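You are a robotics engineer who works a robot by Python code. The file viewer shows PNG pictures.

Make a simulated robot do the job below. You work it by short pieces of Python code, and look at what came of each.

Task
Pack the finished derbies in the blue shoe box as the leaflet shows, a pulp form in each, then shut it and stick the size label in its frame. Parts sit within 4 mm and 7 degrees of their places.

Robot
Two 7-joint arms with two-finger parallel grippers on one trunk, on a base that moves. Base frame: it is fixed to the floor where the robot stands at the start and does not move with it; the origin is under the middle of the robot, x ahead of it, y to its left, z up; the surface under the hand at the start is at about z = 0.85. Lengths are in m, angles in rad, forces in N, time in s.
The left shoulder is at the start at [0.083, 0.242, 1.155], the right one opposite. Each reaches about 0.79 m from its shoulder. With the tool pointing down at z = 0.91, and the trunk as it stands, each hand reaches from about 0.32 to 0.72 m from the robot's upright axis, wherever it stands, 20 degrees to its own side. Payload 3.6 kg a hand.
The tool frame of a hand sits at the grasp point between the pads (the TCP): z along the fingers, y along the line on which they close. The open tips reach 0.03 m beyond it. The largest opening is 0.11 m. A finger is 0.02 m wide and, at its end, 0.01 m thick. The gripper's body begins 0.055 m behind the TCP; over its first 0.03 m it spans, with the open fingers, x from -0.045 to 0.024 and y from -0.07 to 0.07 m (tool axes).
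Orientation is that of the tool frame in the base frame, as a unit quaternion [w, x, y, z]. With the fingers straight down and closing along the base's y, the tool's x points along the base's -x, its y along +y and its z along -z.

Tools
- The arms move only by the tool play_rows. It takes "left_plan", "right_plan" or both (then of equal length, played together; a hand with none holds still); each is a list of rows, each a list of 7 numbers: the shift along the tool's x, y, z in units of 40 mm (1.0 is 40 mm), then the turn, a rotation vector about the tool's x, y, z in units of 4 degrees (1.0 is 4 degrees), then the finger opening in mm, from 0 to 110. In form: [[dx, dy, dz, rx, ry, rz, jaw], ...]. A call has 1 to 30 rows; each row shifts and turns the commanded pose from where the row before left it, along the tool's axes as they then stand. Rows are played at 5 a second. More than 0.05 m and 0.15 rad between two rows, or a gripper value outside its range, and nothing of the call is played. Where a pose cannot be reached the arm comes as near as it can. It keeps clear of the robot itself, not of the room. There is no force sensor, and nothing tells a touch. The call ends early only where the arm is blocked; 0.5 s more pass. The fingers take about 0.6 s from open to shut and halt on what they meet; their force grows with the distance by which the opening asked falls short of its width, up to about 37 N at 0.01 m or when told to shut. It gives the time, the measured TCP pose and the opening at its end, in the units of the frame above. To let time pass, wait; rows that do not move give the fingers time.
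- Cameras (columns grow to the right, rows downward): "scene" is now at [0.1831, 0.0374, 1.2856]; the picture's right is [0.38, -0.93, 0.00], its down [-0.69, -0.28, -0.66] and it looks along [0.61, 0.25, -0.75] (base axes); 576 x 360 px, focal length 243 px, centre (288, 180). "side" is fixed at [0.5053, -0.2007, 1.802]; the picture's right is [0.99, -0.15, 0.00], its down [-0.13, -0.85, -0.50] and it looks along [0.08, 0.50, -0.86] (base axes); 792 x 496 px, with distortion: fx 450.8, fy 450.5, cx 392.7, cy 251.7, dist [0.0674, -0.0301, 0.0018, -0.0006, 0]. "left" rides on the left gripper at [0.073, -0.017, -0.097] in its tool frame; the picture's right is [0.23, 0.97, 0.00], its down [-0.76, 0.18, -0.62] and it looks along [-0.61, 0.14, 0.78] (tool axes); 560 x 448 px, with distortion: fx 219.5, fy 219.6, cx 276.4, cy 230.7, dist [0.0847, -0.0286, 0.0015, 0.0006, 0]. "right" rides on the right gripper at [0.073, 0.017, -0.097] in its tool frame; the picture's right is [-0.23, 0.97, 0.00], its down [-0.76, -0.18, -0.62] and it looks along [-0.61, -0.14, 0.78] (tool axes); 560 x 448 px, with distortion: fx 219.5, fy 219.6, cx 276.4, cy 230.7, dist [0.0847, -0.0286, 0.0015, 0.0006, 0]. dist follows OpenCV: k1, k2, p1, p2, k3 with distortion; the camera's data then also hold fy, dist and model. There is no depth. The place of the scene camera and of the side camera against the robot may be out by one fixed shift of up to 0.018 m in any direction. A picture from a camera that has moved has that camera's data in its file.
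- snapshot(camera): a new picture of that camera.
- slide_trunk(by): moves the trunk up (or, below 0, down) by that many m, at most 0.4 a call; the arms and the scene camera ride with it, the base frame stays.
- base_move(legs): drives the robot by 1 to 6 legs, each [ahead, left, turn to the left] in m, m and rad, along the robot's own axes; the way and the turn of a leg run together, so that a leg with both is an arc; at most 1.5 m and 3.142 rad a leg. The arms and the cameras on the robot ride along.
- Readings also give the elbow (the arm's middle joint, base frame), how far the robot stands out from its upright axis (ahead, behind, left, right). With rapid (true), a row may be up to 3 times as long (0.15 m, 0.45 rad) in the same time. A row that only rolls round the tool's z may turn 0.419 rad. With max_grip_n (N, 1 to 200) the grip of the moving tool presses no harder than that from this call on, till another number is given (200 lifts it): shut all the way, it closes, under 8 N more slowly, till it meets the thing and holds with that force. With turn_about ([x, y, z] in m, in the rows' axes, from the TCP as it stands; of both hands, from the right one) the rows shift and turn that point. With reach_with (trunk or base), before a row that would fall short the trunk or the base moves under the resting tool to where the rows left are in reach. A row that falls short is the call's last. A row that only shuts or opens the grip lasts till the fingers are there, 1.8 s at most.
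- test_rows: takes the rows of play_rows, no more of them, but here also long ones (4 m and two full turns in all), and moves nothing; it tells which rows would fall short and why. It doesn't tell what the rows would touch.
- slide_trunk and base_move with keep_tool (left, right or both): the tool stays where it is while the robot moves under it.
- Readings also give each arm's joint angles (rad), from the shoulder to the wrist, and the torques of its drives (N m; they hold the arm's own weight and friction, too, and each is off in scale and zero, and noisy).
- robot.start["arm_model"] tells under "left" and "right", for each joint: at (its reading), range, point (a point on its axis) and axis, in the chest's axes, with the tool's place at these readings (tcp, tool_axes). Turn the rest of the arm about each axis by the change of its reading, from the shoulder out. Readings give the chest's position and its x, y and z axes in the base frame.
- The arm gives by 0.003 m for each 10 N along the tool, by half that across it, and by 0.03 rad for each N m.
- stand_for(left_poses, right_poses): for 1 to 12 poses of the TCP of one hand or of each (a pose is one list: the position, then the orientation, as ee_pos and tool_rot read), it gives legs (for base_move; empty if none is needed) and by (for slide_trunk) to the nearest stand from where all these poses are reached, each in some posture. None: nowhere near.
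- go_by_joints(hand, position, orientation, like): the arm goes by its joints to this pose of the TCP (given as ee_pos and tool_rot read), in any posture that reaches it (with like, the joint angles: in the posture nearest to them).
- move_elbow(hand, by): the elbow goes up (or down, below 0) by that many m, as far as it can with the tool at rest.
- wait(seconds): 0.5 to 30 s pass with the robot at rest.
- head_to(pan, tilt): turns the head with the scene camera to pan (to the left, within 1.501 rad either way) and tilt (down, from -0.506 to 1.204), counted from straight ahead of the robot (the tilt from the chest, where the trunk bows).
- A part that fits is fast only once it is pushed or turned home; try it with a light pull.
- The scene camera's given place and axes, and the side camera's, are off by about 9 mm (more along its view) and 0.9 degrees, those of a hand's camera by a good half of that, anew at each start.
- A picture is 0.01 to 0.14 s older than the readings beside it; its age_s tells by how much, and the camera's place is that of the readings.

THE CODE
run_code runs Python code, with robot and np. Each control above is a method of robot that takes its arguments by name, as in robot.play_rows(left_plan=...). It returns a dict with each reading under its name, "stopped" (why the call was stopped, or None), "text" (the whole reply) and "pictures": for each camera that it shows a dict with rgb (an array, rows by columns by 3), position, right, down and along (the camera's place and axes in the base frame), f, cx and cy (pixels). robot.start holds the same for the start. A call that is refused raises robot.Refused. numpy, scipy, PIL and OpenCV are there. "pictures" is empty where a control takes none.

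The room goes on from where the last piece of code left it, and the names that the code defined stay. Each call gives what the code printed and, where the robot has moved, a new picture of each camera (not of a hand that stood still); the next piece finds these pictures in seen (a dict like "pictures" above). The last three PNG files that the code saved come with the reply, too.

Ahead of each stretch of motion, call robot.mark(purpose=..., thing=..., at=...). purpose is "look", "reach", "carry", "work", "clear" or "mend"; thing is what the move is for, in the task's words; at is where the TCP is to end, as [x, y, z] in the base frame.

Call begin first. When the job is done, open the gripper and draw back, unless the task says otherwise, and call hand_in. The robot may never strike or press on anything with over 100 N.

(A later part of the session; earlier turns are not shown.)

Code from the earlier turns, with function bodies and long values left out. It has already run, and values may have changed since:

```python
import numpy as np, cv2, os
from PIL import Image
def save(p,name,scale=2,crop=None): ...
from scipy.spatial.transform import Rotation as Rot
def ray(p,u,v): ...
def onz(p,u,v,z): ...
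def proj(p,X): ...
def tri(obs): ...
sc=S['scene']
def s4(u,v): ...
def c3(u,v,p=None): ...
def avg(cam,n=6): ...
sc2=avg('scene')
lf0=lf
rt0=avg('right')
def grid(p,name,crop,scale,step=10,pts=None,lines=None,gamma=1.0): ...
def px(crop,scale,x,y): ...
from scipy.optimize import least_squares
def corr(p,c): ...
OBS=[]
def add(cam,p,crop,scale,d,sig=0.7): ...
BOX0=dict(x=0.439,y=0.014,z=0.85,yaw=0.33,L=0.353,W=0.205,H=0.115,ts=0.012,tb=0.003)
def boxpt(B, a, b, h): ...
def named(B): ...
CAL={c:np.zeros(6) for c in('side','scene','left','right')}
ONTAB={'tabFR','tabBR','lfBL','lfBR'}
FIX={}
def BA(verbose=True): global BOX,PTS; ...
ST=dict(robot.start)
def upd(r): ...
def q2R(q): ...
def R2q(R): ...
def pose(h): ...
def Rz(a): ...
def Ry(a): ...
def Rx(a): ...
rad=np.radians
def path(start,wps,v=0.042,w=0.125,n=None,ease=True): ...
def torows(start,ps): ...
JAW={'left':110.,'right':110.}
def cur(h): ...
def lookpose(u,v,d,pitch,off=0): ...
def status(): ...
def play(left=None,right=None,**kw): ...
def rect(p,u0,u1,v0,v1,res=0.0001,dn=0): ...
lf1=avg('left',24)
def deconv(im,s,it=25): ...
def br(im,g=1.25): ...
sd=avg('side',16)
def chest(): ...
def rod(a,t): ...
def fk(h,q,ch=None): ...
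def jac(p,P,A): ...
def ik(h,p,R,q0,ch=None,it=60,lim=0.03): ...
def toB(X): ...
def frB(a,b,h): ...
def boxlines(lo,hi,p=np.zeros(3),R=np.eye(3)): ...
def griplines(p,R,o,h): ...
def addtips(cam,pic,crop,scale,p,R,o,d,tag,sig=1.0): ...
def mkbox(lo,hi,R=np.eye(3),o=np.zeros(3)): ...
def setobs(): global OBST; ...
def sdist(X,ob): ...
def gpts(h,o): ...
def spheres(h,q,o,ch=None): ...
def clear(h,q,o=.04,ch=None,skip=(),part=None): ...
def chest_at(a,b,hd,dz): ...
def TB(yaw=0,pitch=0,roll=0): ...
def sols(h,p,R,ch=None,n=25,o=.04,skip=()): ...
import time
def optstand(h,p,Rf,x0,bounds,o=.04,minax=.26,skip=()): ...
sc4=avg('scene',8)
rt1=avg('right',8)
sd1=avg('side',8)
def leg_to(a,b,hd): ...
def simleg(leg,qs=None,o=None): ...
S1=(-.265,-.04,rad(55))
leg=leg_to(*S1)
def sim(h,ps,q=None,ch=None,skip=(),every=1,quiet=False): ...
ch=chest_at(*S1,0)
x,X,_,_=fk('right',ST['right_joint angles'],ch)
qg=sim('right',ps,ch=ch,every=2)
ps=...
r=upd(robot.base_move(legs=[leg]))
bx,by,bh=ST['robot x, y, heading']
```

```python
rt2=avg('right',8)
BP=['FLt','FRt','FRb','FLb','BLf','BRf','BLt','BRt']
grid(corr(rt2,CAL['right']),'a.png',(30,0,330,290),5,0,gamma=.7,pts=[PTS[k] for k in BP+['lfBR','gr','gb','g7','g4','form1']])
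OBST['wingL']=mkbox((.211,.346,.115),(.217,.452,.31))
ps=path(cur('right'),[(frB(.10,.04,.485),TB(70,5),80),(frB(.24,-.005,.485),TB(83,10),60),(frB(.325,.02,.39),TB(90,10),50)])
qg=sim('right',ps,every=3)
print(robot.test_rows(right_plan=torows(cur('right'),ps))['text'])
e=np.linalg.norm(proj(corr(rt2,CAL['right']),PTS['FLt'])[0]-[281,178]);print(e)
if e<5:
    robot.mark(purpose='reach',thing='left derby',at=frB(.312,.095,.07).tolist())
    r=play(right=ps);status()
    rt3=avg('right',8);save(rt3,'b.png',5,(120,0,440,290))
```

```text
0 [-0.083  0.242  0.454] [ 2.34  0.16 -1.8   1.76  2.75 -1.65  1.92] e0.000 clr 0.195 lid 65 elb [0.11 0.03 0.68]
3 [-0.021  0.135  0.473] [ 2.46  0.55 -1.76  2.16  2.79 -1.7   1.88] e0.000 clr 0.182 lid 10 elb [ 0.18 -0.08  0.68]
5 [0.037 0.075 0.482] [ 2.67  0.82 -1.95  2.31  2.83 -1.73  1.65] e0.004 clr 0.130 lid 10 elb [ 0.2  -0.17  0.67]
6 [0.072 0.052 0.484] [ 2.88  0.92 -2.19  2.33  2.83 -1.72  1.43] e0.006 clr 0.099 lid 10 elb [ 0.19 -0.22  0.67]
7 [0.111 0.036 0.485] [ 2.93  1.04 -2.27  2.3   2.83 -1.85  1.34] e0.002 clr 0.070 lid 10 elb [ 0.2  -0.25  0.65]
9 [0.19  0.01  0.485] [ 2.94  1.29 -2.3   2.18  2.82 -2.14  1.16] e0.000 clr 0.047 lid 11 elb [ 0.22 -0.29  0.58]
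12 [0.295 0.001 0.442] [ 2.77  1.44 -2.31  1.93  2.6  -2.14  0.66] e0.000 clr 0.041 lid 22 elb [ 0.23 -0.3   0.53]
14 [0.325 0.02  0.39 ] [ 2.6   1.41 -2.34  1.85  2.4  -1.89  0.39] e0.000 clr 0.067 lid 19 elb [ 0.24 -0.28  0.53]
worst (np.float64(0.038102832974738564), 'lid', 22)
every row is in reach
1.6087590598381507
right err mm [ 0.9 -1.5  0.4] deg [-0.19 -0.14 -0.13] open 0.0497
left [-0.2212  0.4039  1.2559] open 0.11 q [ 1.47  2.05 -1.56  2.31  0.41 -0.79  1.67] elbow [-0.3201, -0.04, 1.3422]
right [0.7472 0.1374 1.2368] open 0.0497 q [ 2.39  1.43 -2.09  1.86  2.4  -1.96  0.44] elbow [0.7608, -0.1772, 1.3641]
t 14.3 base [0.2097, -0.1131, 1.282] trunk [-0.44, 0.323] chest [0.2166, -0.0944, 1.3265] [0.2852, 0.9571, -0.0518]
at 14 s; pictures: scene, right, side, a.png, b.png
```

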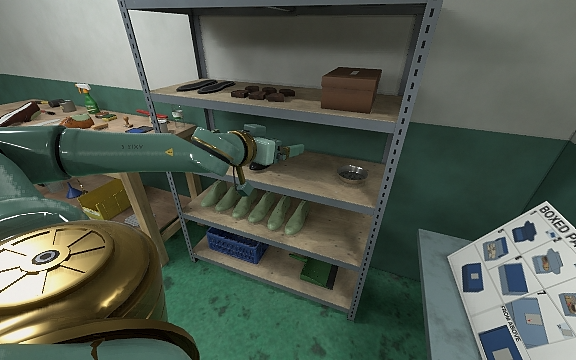

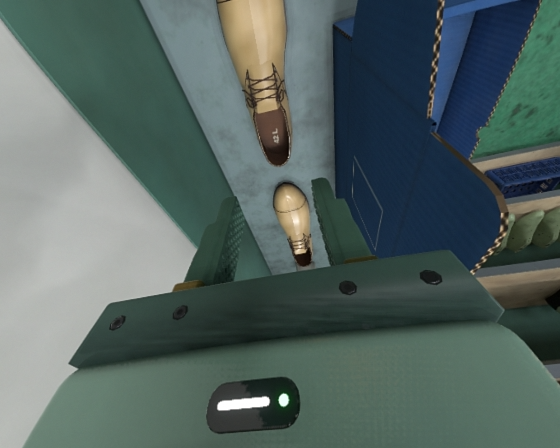

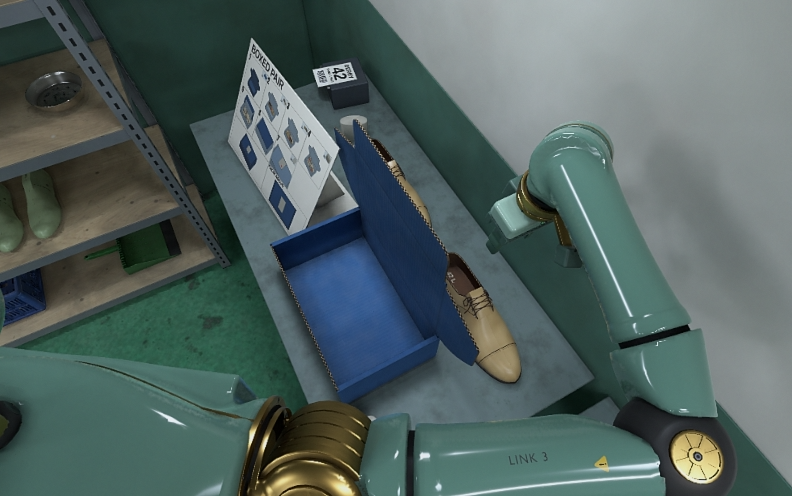

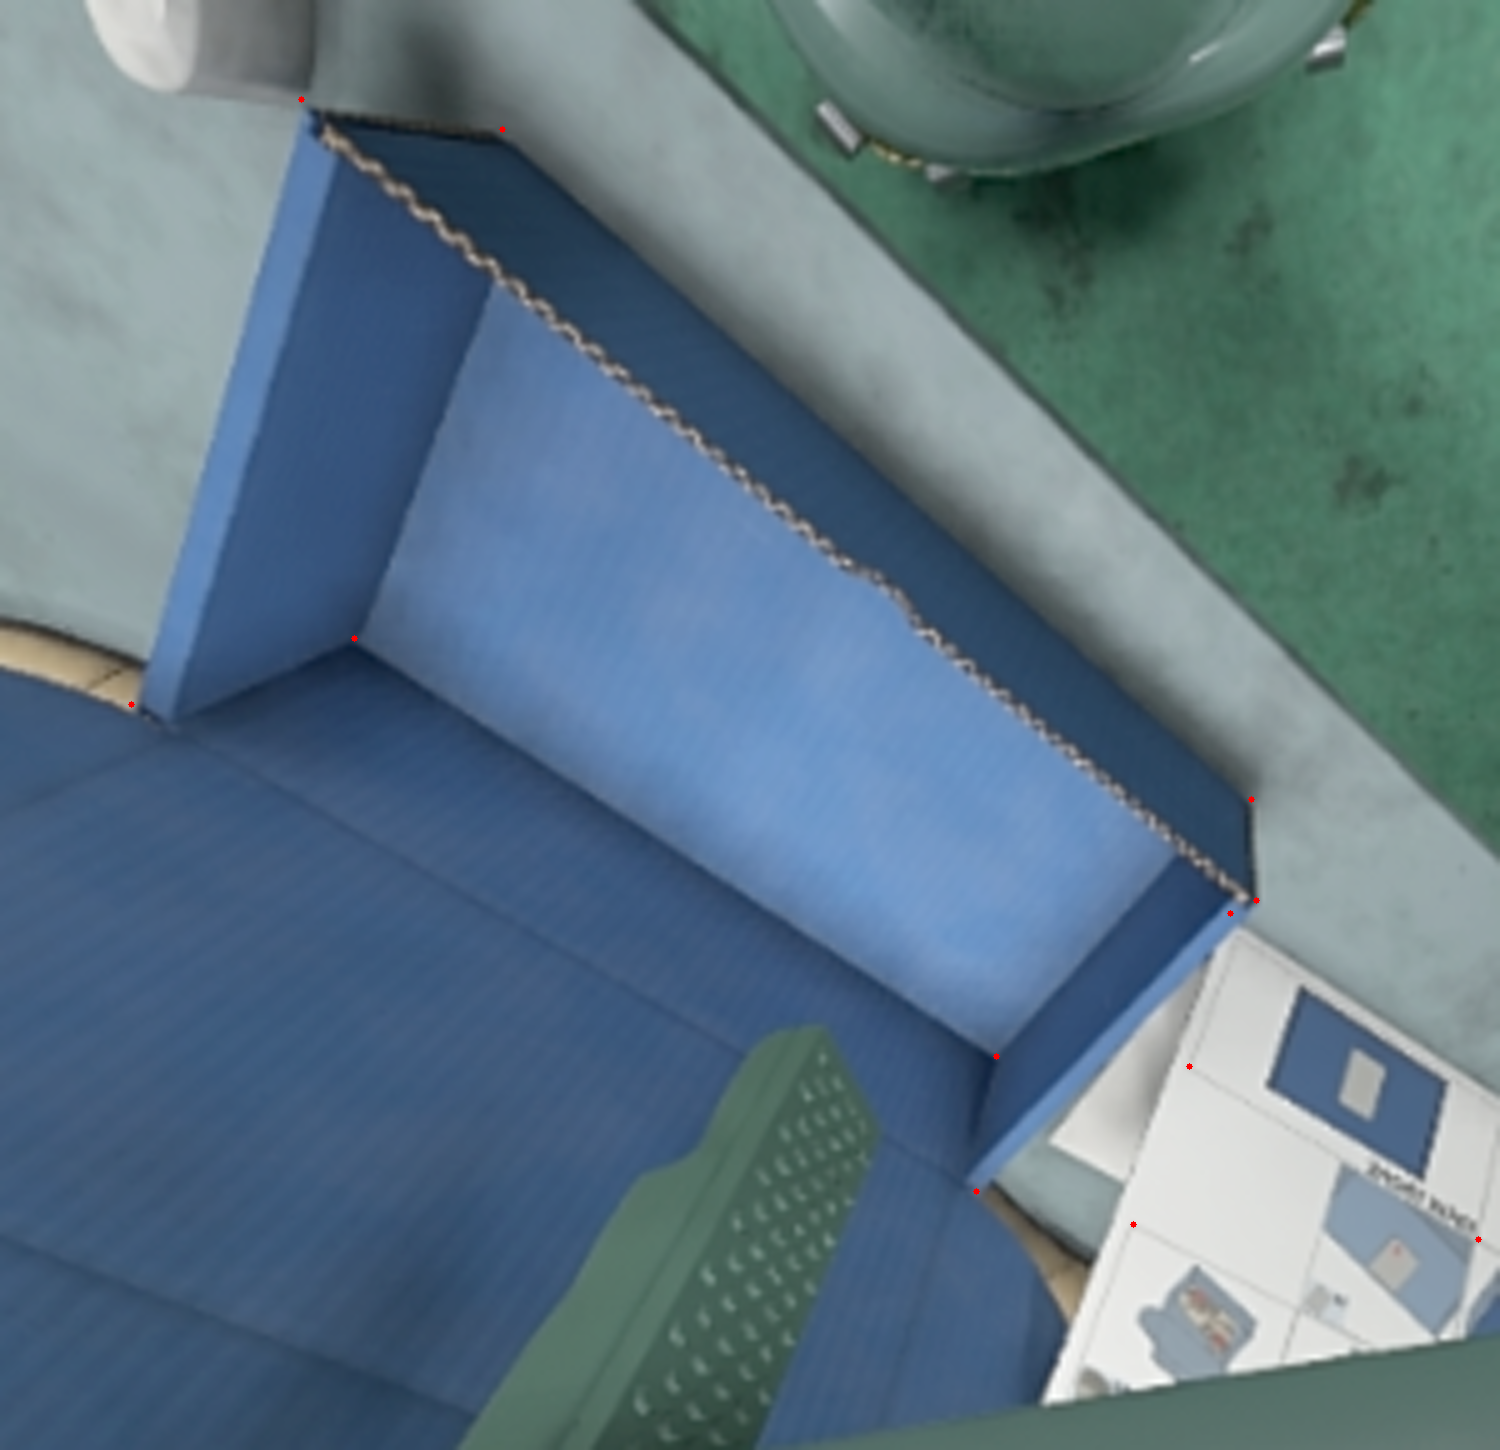

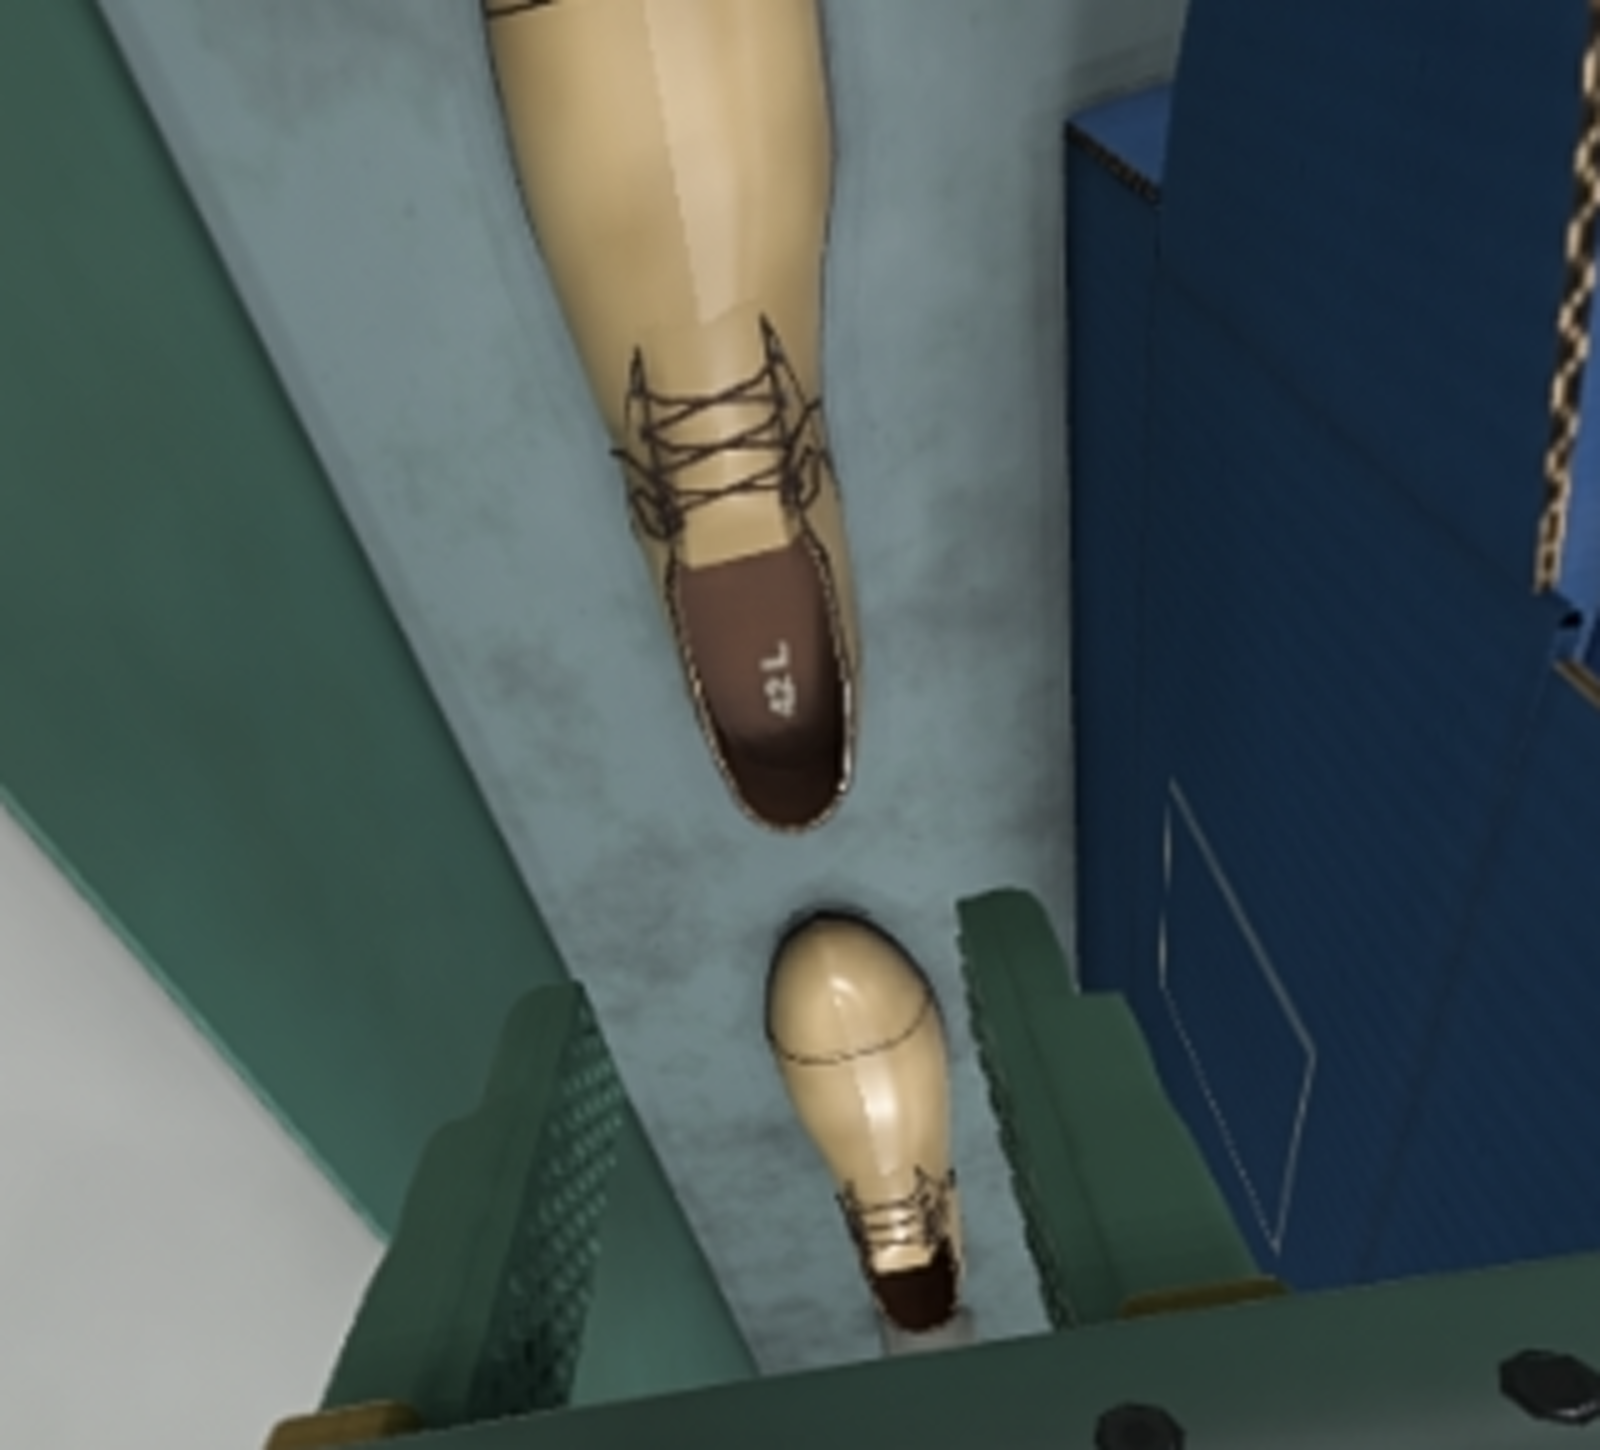

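```python
add('right',rt2,(30,0),5,dict(FLt=(1256,900),FRt=(307,108),FRb=(504,135),FLb=(1250,803),BLf=(996,1057),BRf=(355,640),BRt=(136,710),BLt=(975,1190),gr=(1190,1066),g4=(1133,1224)),0.9)
add('side',sd,(430,240),11,dict(L_tgF=(430,572),L_tgB=(568,514),L_stF=(526,867),L_stB=(701,783),L_leF=(378,808),L_x1=(590,742),L_x2=(565,688)),0.6)
add('right',rt3,(120,0),5,dict(L_tgB=(688,570),L_tgF=(790,545),L_stB=(638,347),L_stF=(765,314),L_leF=(822,401),L_x1=(710,400),L_x2=(722,447),BRb=(1066,122)),0.6)
BA(False);RB=Rz(BOX['yaw']);OB=np.array([BOX['x'],BOX['y'],BOX['z']]);print(BOX,CAL)
for k in PTS:
    if k[:2]=='L_':print(k,toB(PTS[k]))
rt3c=corr(rt3,CAL['right']);z0=BOX['z']
for n,(x,y,h) in dict(heel=(793,830,.088),cF1=(835,620,.075),cF2=(850,700,.075),cB1=(672,620,.075),cB2=(698,700,.075),Rtoe=(830,915,.02)).items(): print(n,toB(onz(rt3c,*px((120,0),5,x,y),z0+h)))
def ona(p,u,v,a):
    o,d=ray(p,u,v);o=toB(o);d=d@RB;return o+d*(a-o[0])/d[0]
print('frame',[ona(rt3c,*px((120,0),5,x,y),.2171).round(4) for x,y in[(1171,778),(1313,1052),(1278,1252),(1163,987)]])
print('lid corner',ona(rt3c,*px((120,0),5,1570,612),.216))
```

```text
{'x': np.float64(0.4442910218326959), 'y': np.float64(0.015606930564252766), 'z': np.float64(0.848038933093475), 'yaw': np.float64(0.3346688559996863), 'L': np.float64(0.3566067753140769), 'W': np.float64(0.21634303077425499), 'H': np.float64(0.11432742912326645), 'ts': np.float64(0.010773367268516293), 'tb': np.float64(0.0030417269412596286)} {'side': array([ 0.002 , -0.0166, -0.0005, -0.0056,  0.0049, -0.0013]), 'scene': array([ 0.0033,  0.0029,  0.0099,  0.0047,  0.0111, -0.0094]), 'left': array([-0.    ,  0.0016,  0.0038,  0.0128,  0.006 ,  0.0054]), 'right': array([-0.0025,  0.0011, -0.0051, -0.0005,  0.009 ,  0.0018])}
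L_leF [0.3054 0.0372 0.0603]
L_stB [0.3551 0.0067 0.0812]
L_stF [0.3176 0.0086 0.078 ]
L_tgB [0.3558 0.0592 0.1019]
L_tgF [0.3226 0.0578 0.1093]
L_x1 [0.3377 0.0213 0.0902]
L_x2 [0.3369 0.0311 0.0976]
heel [0.3445 0.1654 0.088 ]
cF1 [0.3135 0.0967 0.075 ]
cF2 [0.3133 0.126  0.075 ]
cB1 [0.3691 0.083  0.075 ]
cB2 [0.3682 0.1122 0.075 ]
Rtoe [0.3428 0.2585 0.02  ]
frame [array([0.2171, 0.1389, 0.1522]), array([0.2171, 0.1403, 0.2798]), array([0.2171, 0.2248, 0.2804]), array([0.2171, 0.2258, 0.1545])]
lid corner [0.216  0.0149 0.3243]
at 14 s; pictures: none, as the robot has not moved
```

```python
ps=path(cur('right'),[(frB(.32,.07,.28),TB(90,10),45),(frB(.315,.098,.165),TB(90,10),40)])
qg=sim('right',ps,every=3)
r=play(right=ps);status()
rt4=avg('right',8);save(rt4,'b.png',5,(120,0,440,290))
```

```text
0 [0.325 0.026 0.372] [ 2.34  1.41 -2.11  1.86  2.35 -1.87  0.41] e0.000 clr 0.057 lid 50 elb [ 0.24 -0.28  0.51]
3 [0.319 0.076 0.263] [ 2.05  1.27 -2.18  1.82  2.06 -1.39  0.27] e0.000 clr 0.044 lid 49 elb [ 0.26 -0.23  0.51]
6 [0.315 0.098 0.165] [ 1.8   1.12 -2.21  1.71  1.88 -1.06  0.21] e0.000 clr 0.040 lid 48 elb [ 0.27 -0.19  0.49]
worst (np.float64(0.03993315905682564), 'lid', 48)
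right err mm [0.5 1.5 1.1] deg [0.12 0.05 0.12] open 0.0398
left [-0.2213  0.404   1.2558] open 0.11 q [ 1.47  2.05 -1.56  2.31  0.41 -0.79  1.67] elbow [-0.3201, -0.04, 1.3422]
right [0.7101 0.2131 1.0141] open 0.0398 q [ 1.74  1.14 -2.14  1.7   1.88 -1.1   0.21] elbow [0.7576, -0.0748, 1.3302]
t 16.3 base [0.2097, -0.1131, 1.282] trunk [-0.44, 0.323] chest [0.2165, -0.0942, 1.3265] [0.2852, 0.9571, -0.0519]
at 16 s; pictures: scene, right, side, b.png
```

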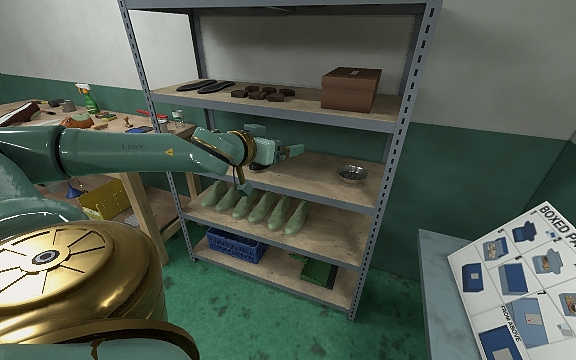

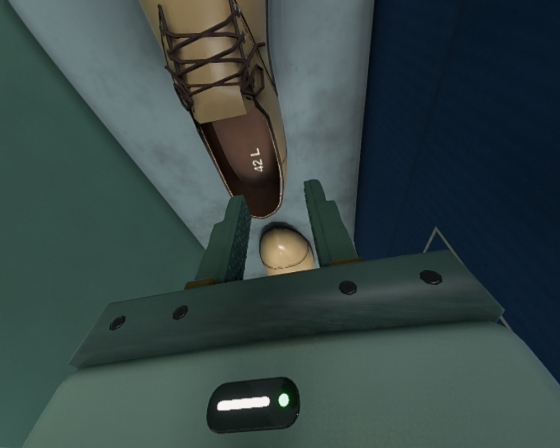

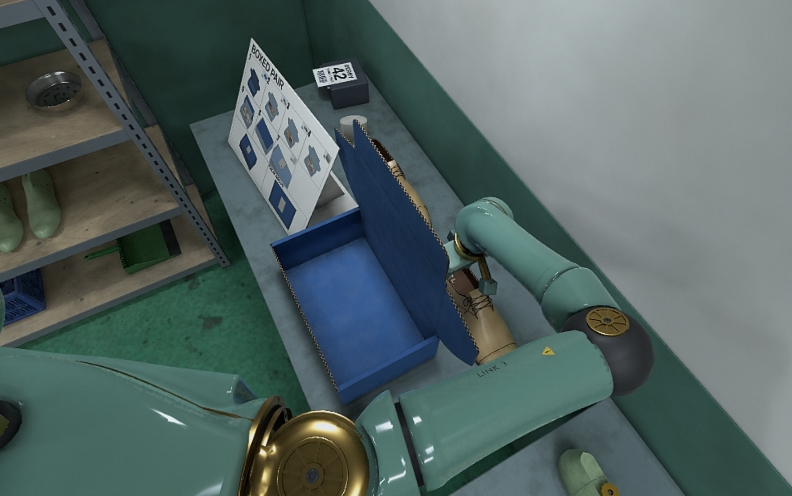

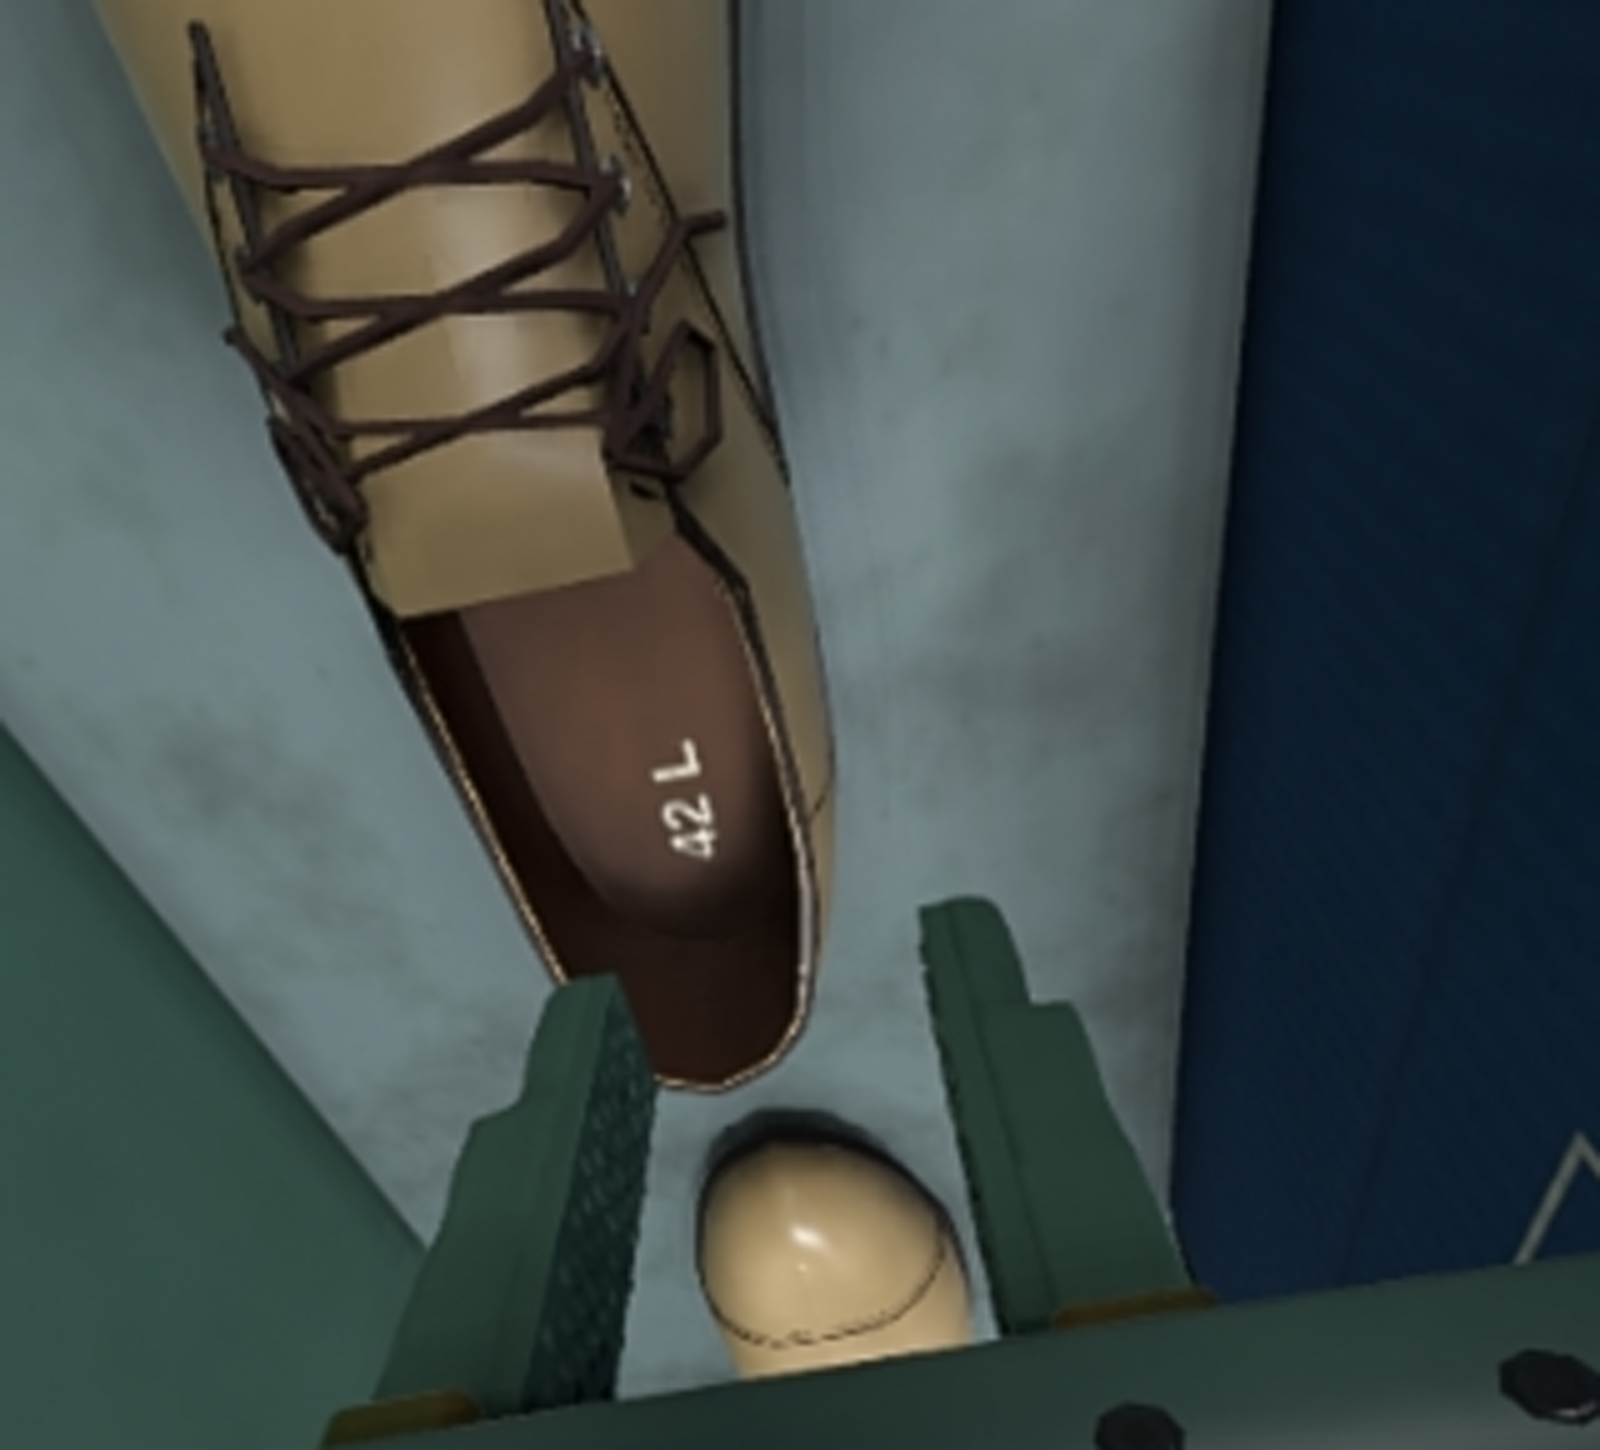

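```python
add('right',rt4,(120,0),5,dict(L_tgB=(398,617),L_tgF=(634,567),L_stB=(195,22),L_leF=(724,220),L_x1=(410,172),L_x2=(448,303),L_x3=(482,422),L_leB=(226,332),L_kF=(742,590),L_heel=(716,1092),L_L=(696,770),fr1=(1580,1135)),0.7)
add('right',rt3,(120,0),5,dict(L_x3=(735,493),L_leB=(612,452),L_heel=(793,830),L_L=(783,663),fr1=(1171,778)),0.6)
add('side',sd,(430,240),11,dict(L_L=(252,470),L_kF=(315,597)),0.7)
addtips('right',rt4,(120,0),5,*pose('right'),.04,{(1,1):(918,908),(1,-1):(613,972)},'r4',0.7)
BA(True);RB=Rz(BOX['yaw']);OB=np.array([BOX['x'],BOX['y'],BOX['z']])
for k in PTS:
    if k[:2]=='L_' or k=='fr1':print(k,toB(PTS[k]))
rt3c=corr(rt3,CAL['right']);rt4c=corr(rt4,CAL['right']);sdc=corr(sd,CAL['side']);z0=BOX['z']
def curve_tri(p1,c1,p2,c2):
    """points of polyline c1 in p1, matched to the polyline c2 in p2"""
    c2=np.array(c2,float);dense=np.concatenate([np.linspace(c2[i],c2[i+1],40) for i in range(len(c2)-1)]);out=[]
    for u,v in c1:
        hs=np.arange(0,.13,.0005);X=np.array([onz(p1,u,v,z0+h) for h in hs]);q=proj(p2,X)
        d=np.linalg.norm(q[:,None]-dense[None],axis=2).min(1);out.append(np.r_[toB(X[d.argmin()]),d.min()])
    return np.array(out)
f4=lambda L:[px((120,0),5,*a) for a in L];fs=lambda L:[px((430,240),11,*a) for a in L]
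print('front collar',curve_tri(rt4c,f4([(742,590),(762,670),(782,750),(798,820)]),sdc,fs([(180,400),(215,455),(255,520),(315,597)])))
print('back collar',curve_tri(rt4c,f4([(405,665),(440,735),(480,815),(520,900),(560,972)]),sdc,fs([(215,140),(285,148),(335,185),(385,245),(450,340),(510,435),(552,495)])))
```

```text
{'x': 0.4438, 'y': 0.016, 'z': 0.8483, 'yaw': 0.3346, 'L': 0.3562, 'W': 0.2163, 'H': 0.1142, 'ts': 0.0107, 'tb': 0.0031}
side [ 0.002  -0.0136  0.0011 -0.0028  0.0041  0.0004]
scene [ 0.0032  0.0029  0.0101  0.0046  0.0108 -0.0094]
left [0.     0.0017 0.0037 0.014  0.0059 0.0053]
right [-0.003  -0.0002 -0.0054 -0.003   0.0104  0.0022]
L_L [0.719  0.2457 0.8775]
L_heel [0.7126 0.2844 0.937 ]
L_kF [0.7144 0.191  0.9218]
L_leB [0.7863 0.1714 0.9087]
L_leF [0.7198 0.1523 0.9041]
L_stB [0.7776 0.1399 0.924 ]
L_stF [0.741  0.1287 0.9226]
L_tgB [0.7607 0.1897 0.9462]
L_tgF [0.7297 0.1772 0.9539]
L_x1 [0.7556 0.1481 0.9319]
L_x2 [0.7517 0.1576 0.9386]
L_x3 [0.7474 0.1659 0.9484]
form1 [ 0.4741 -0.053   0.9131]
fr1 [0.6075 0.214  1.0076]
g3 [0.3635 0.6255 1.0141]
g4 [0.446 0.446 1.013]
g7 [0.3238 0.6129 0.9338]
gb [0.2836 0.5945 0.86  ]
gr [0.4065 0.428  0.933 ]
lfBL [0.192  0.7937 0.8483]
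lfBR [0.367  0.4015 0.8483]
lfTL [0.3337 0.8427 1.1143]
lfTR [0.5053 0.4615 1.1144]
lidL [0.5313 0.4056 1.1746]
tabBR [ 0.9661 -0.0104  0.8483]
tabFL [0.0793 0.8682 0.8483]
tabFR [ 0.4465 -0.184   0.8483]
wingL2 [0.4997 0.5091 1.1265]
rms 0.7339462034633436
   scene g3 [ 1.3271 -0.5485]
   side g3 [0.0923 1.4138]
   scene g3 [ 0.3449 -1.3735]
   left tipl111 [-2.1547 -0.7875]
   left tipl1-11 [-3.1232  1.4421]
   right tipr0-11 [-0.5214  2.2964]
   right L_heel [1.3488 0.2224]
   side L_L [-0.319  -2.4748]
   right tipr411 [-0.6789 -1.4248]
   right tipr41-1 [ 0.8392 -1.5665]
L_L [0.3354 0.1266 0.0292]
L_heel [0.342  0.1652 0.0887]
L_kF [0.313  0.0765 0.0736]
L_leB [0.3745 0.0342 0.0604]
L_leF [0.3055 0.0381 0.0558]
L_stB [0.356  0.0074 0.0757]
L_stF [0.3177 0.0088 0.0743]
L_tgB [0.3563 0.06   0.0979]
L_tgF [0.323  0.0583 0.1056]
L_x1 [0.3378 0.0224 0.0836]
L_x2 [0.3373 0.0327 0.0903]
L_x3 [0.336  0.0419 0.1001]
fr1 [0.2196 0.1333 0.1594]
front collar [[0.3131 0.0771 0.072  0.0537]
 [0.3131 0.0906 0.07   0.0794]
 [0.3129 0.1052 0.0695 0.0496]
 [0.3128 0.1184 0.071  0.0186]]
back collar [[0.3826 0.0906 0.034  0.0461]
 [0.3811 0.1035 0.0375 0.0375]
 [0.3729 0.1101 0.059  0.0133]
 [0.3718 0.1277 0.0625 0.0257]
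 [0.3875 0.18   0.018  0.0259]]
at 16 s; pictures: none, as the robot has not moved
```

```python
from scipy.sparse import lil_matrix
STAND={id(p):0 for p in(sc,sc2,sc4,rt0,rt1,lf0,lf1)}
STAND.update({id(p):1 for p in(rt2,rt3,rt4)})
SOFF={};PN={}
def shiftS(p,s):
    if s is None: return p
    q=dict(p);R=Rz(s[2]);c=np.array([.2,0,0])
    q['position']=c+R@(p['position']-c)+[s[0],s[1],0]
    for k in('right','down','along'): q[k]=R@p[k]
    return q
def BA(verbose=True,ref=None):
    """ref: the stand whose readings define the frame"""
    global BOX,PTS,RB,OB,z0
    ref=max(STAND.values()) if ref is None else ref
    bk=list(BOX0);nm=named(BOX0)
    free=sorted({o[2] for o in OBS if o[2] not in nm and o[2] not in FIX});init=[]
    for k in free:
        ob=[(corr(o[1],CAL[o[0]]),o[3],o[4]) for o in OBS if o[2]==k]
        init.append(PTS[k] if k in PTS else tri(ob)[0] if len(ob)>1 else onz(*ob[0],0.85))
    pics={}
    for o in OBS: pics.setdefault(id(o[1]),[o[0],o[1],[]])[2].append(o)
    mv=[i for i in pics if pics[i][0]!='side'];sts=sorted({STAND[i] for i in mv}-{ref})
    x0=np.r_[[BOX[k] for k in bk],np.concatenate([CAL[c] for c in CAL]),np.ravel(init),np.zeros(6*len(mv)+3*len(sts))]
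    n=len(bk);n2=n+24+3*len(free);n3=n2+6*len(mv)
    def un(x):
        B=dict(zip(bk,x));C={c:x[n+6*i:n+6*i+6] for i,c in enumerate(CAL)}
        P=dict(zip(free,x[n+24:n2].reshape(-1,3)));P.update(named(B));P.update(FIX)
        return B,C,P,dict(zip(mv,x[n2:n3].reshape(-1,6))),dict(zip(sts,x[n3:].reshape(-1,3)))
    order=[]
    for i,(c,p,os_) in pics.items():
        own=[o for o in os_ if o[2] in FIX and c in('left','right')];oth=[o for o in os_ if not(o[2] in FIX and c in('left','right'))]
        for L,ow in((own,1),(oth,0)):
            if L: order.append((i,c,p,L,ow,np.array([o[3:5] for o in L]),np.array([o[5] for o in L])[:,None]))
    def f(x):
        B,C,P,N,SO=un(x);r=[]
        for i,c,p,L,ow,uv,sg in order:
            q=corr(p,C[c]) if ow or c=='side' else shiftS(corr(p,C[c]+N[i]),SO.get(STAND[i]))
            r.append(((proj(q,np.array([P[o[2]] for o in L]))-uv)/sg).ravel())
        for c in C:
            h=c in('left','right')
            r+=[C[c][:3]/(np.array([.003,.003,.005]) if h else .010),C[c][3:]/(0.006 if h else 0.009)]
        r+=[(x[n2:n3].reshape(-1,6)/([.0007]*3+[.002]*3)).ravel(),(x[n3:].reshape(-1,3)/[.002,.002,.003]).ravel()]
        e=[(B['tb']-.003)/.0005,(B['z']-.85)/.01,(B['ts']-.012)/.004,(P['lfTL'][2]-P['lfTR'][2])/.001]+[(P[k][2]-B['z'])/.001 for k in ONTAB if k in P]
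        return np.concatenate(r+[e])
    res=least_squares(f,x0,loss='soft_l1',f_scale=1.5,x_scale=0.001,max_nfev=25,ftol=1e-5)
    BOX,C,PTS,N,SO=un(res.x);CAL.update(C);PN.clear();PN.update(N);SOFF.clear();SOFF.update(SO)
    RB=Rz(BOX['yaw']);OB=np.array([BOX['x'],BOX['y'],BOX['z']]);z0=BOX['z']
    if verbose:
        print({k:round(float(v),4) for k,v in BOX.items()},SO)
        for c in C: print(c,C[c])
        L=[o for a in order for o in a[3]];r=res.fun[:2*len(L)].reshape(-1,2);print('rms',np.sqrt((r**2).mean()))
        for o,e in zip(L,r):
            if np.abs(e).max()>2.2: print('  ',o[0],o[2],e*o[5])
def cam(p,c):
    i=id(p)
    return corr(p,CAL[c]) if c=='side' else shiftS(corr(p,CAL[c]+PN.get(i,0)),SOFF.get(STAND.get(i)))
t0=time.time();BA();print(time.time()-t0)
for k in PTS:
    if k[:2]=='L_' or k=='fr1':print(k,toB(PTS[k]))
rt3c=cam(rt3,'right');rt4c=cam(rt4,'right');sdc=cam(sd,'side')
def onb(p,u,v,b):
    o,d=ray(p,u,v);o=toB(o);d=d@RB;return o+d*(b-o[1])/d[1]
fc=curve_tri(rt4c,f4([(742,590),(762,670),(782,750),(798,820)]),sdc,fs([(180,400),(215,455),(255,520),(315,597)]));print(fc)
b=toB(onz(rt4c,*f4([(808,820)])[0],z0+fc[3,2]))[1]
print('seam',[onb(rt4c,*a,b) for a in f4([(808,820),(820,803),(829,785),(834,765)])])
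for a in f4([(790,490),(815,600),(828,680)]): print([toB(onz(rt4c,*a,z0+h)) for h in(.02,.04)])
print('insole back edge',[toB(onz(rt4c,*a,z0+.028)) for a in f4([(460,615),(500,720),(560,850),(690,935)])])
grid(rt4,'b.png',(220,40,320,230),9,0,gamma=.5)
```

```text
{'x': 0.4441, 'y': 0.0173, 'z': 0.8491, 'yaw': 0.3336, 'L': 0.3555, 'W': 0.2155, 'H': 0.114, 'ts': 0.0108, 'tb': 0.0031} {0: array([-0.0002,  0.0011,  0.0018])}
side [ 0.0033 -0.0129  0.0024 -0.0015  0.0031  0.0009]
scene [ 0.0049  0.0018  0.0119  0.0031  0.0118 -0.0057]
left [0.     0.0007 0.0045 0.0071 0.0026 0.0057]
right [-0.0026 -0.0003 -0.0045 -0.0034  0.0089  0.0035]
rms 0.5826511385314797
   side L_L [-0.29  -2.189]
   right tipr411 [-0.7569 -1.8069]
   right tipr41-1 [ 0.4076 -1.7636]
3.993741512298584
L_L [0.3348 0.1261 0.0278]
L_heel [0.3417 0.1653 0.0866]
L_kF [0.3126 0.0758 0.0723]
L_leB [0.3725 0.033  0.0632]
L_leF [0.3048 0.0371 0.0572]
L_stB [0.3544 0.0067 0.0777]
L_stF [0.3164 0.008  0.0764]
L_tgB [0.3546 0.0583 0.1   ]
L_tgF [0.322  0.0567 0.1073]
L_x1 [0.3364 0.0214 0.0861]
L_x2 [0.3358 0.0313 0.0933]
L_x3 [0.3343 0.04   0.104 ]
fr1 [0.2181 0.1344 0.1566]
[[0.3126 0.0757 0.0725 0.0733]
 [0.3127 0.0898 0.069  0.0364]
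 [0.3125 0.1041 0.069  0.0309]
 [0.3124 0.1171 0.0705 0.0562]]
seam [array([0.3106, 0.1176, 0.0705]), array([0.3081, 0.1176, 0.0658]), array([0.306 , 0.1176, 0.0605]), array([0.3045, 0.1176, 0.054 ])]
[array([0.3036, 0.0817, 0.02  ]), array([0.3032, 0.0751, 0.04  ])]
[array([0.3027, 0.1015, 0.02  ]), array([0.3025, 0.0933, 0.04  ])]
[array([0.3031, 0.1178, 0.02  ]), array([0.3028, 0.1081, 0.04  ])]
insole back edge [array([0.3695, 0.0853, 0.028 ]), array([0.3706, 0.1062, 0.028 ]), array([0.37  , 0.1377, 0.028 ]), array([0.348 , 0.1679, 0.028 ])]
at 16 s; pictures: b.png
```

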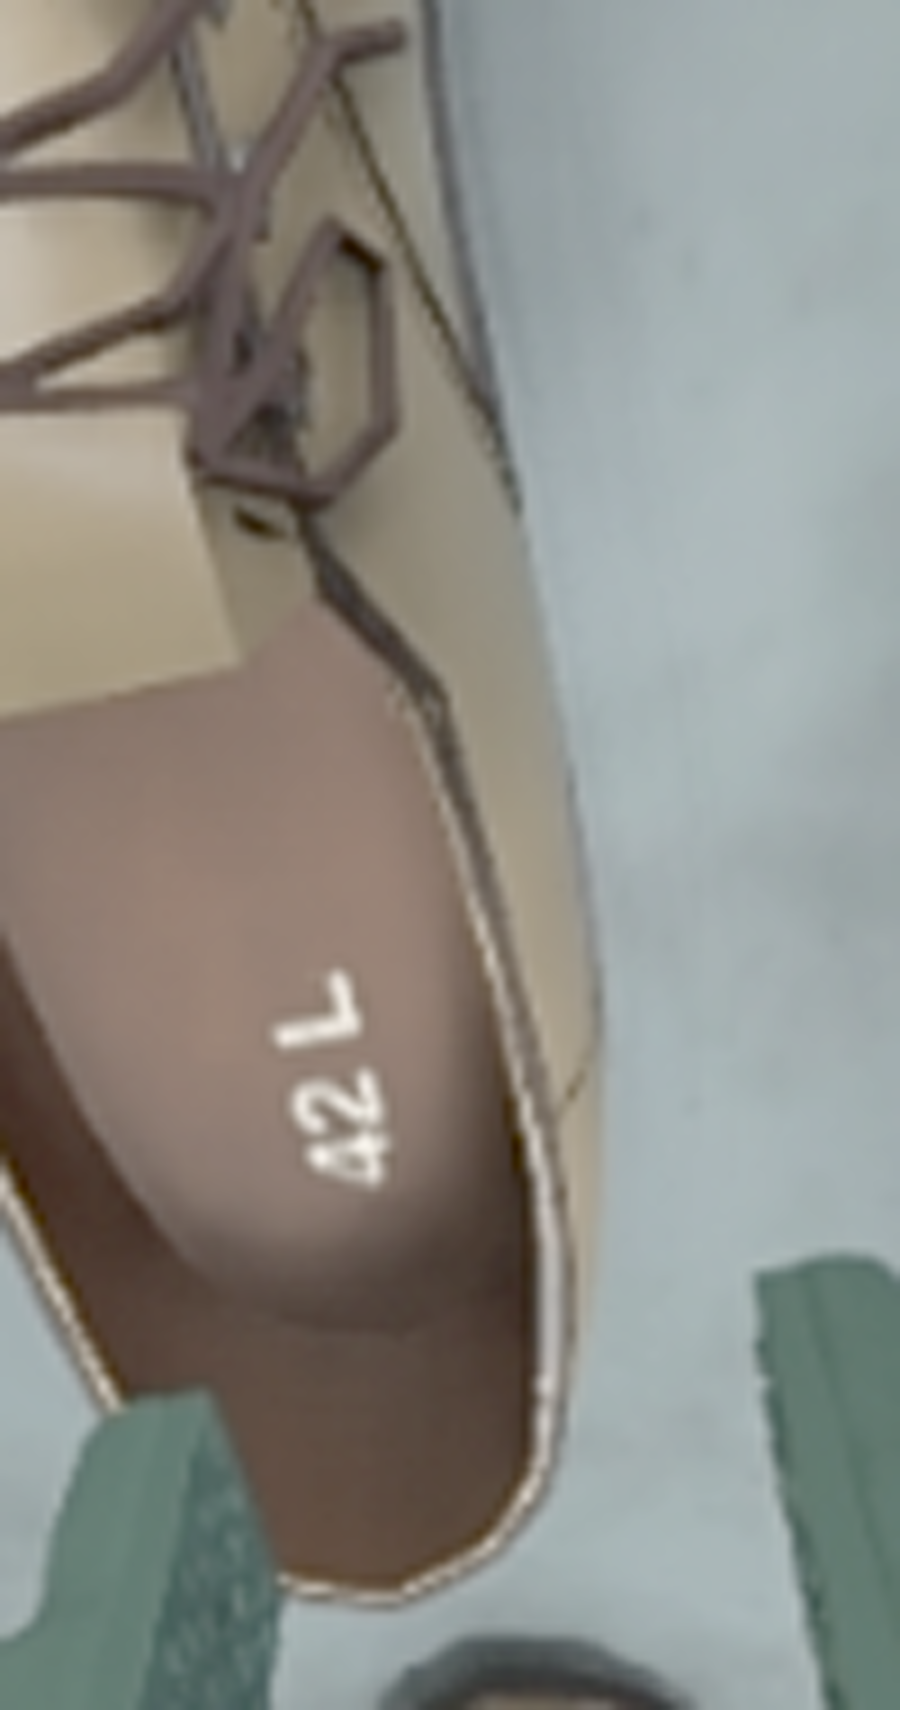

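```python
sc4c=cam(sc4,'scene');scc=cam(sc,'scene')
add('left',lf1,(0,0),1,{})
lf1c=cam(lf1,'left');lf1d=dict(lf1c);lf1d['rgb']=deconv(lf1['rgb'],0.8,12)
BL,BR,TL,TR=[PTS[k] for k in('lfBL','lfBR','lfTL','lfTR')]
lu=(BR-BL+TR-TL);lu/=np.linalg.norm(lu);lv=(TR-BR+TL-BL);lv-=lu*(lv@lu);lv/=np.linalg.norm(lv);ln=np.cross(lu,lv)
PAN={k:br(rect(lf1d,u0,u0+.07,.182,.252,0.00005),1.15) for k,u0 in((2,.128),(3,.23),(4,.332))}
for k,n in((2,'a'),(3,'b'),(4,'c')): Image.fromarray(PAN[k]).save(n+'.png')
for h in(.005,.015,.025): print(h,[toB(onz(sdc,*a,z0+h))[:2].round(4).tolist() for a in fs([(497,1335),(640,1455),(800,1560),(880,1580),(945,1570),(995,1500),(1010,1430)])])
for h in(.005,.015,.025): print(h,[toB(onz(sc4c,*px((150,110),4,*a),z0+h))[:2].round(4).tolist() for a in [(1425,912),(1470,928),(1540,945),(1590,943),(1610,925)]])
```

```text
0.005 [[0.2839, -0.0508], [0.2952, -0.0828], [0.3107, -0.113], [0.3219, -0.123], [0.3338, -0.1271], [0.3499, -0.1208], [0.3604, -0.1114]]
0.015 [[0.2809, -0.0526], [0.2921, -0.0842], [0.3074, -0.1141], [0.3184, -0.124], [0.3302, -0.128], [0.3462, -0.1219], [0.3566, -0.1125]]
0.025 [[0.2779, -0.0543], [0.2889, -0.0856], [0.3041, -0.1152], [0.315, -0.125], [0.3266, -0.129], [0.3425, -0.1229], [0.3527, -0.1136]]
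0.005 [[0.2785, -0.0435], [0.284, -0.0649], [0.2979, -0.0975], [0.3178, -0.1212], [0.3387, -0.1318]]
0.015 [[0.2695, -0.0397], [0.2749, -0.0608], [0.2885, -0.0929], [0.3081, -0.1162], [0.3286, -0.1266]]
0.025 [[0.2604, -0.036], [0.2657, -0.0567], [0.2791, -0.0883], [0.2984, -0.1112], [0.3186, -0.1215]]
at 16 s; pictures: a.png, b.png, c.png
```

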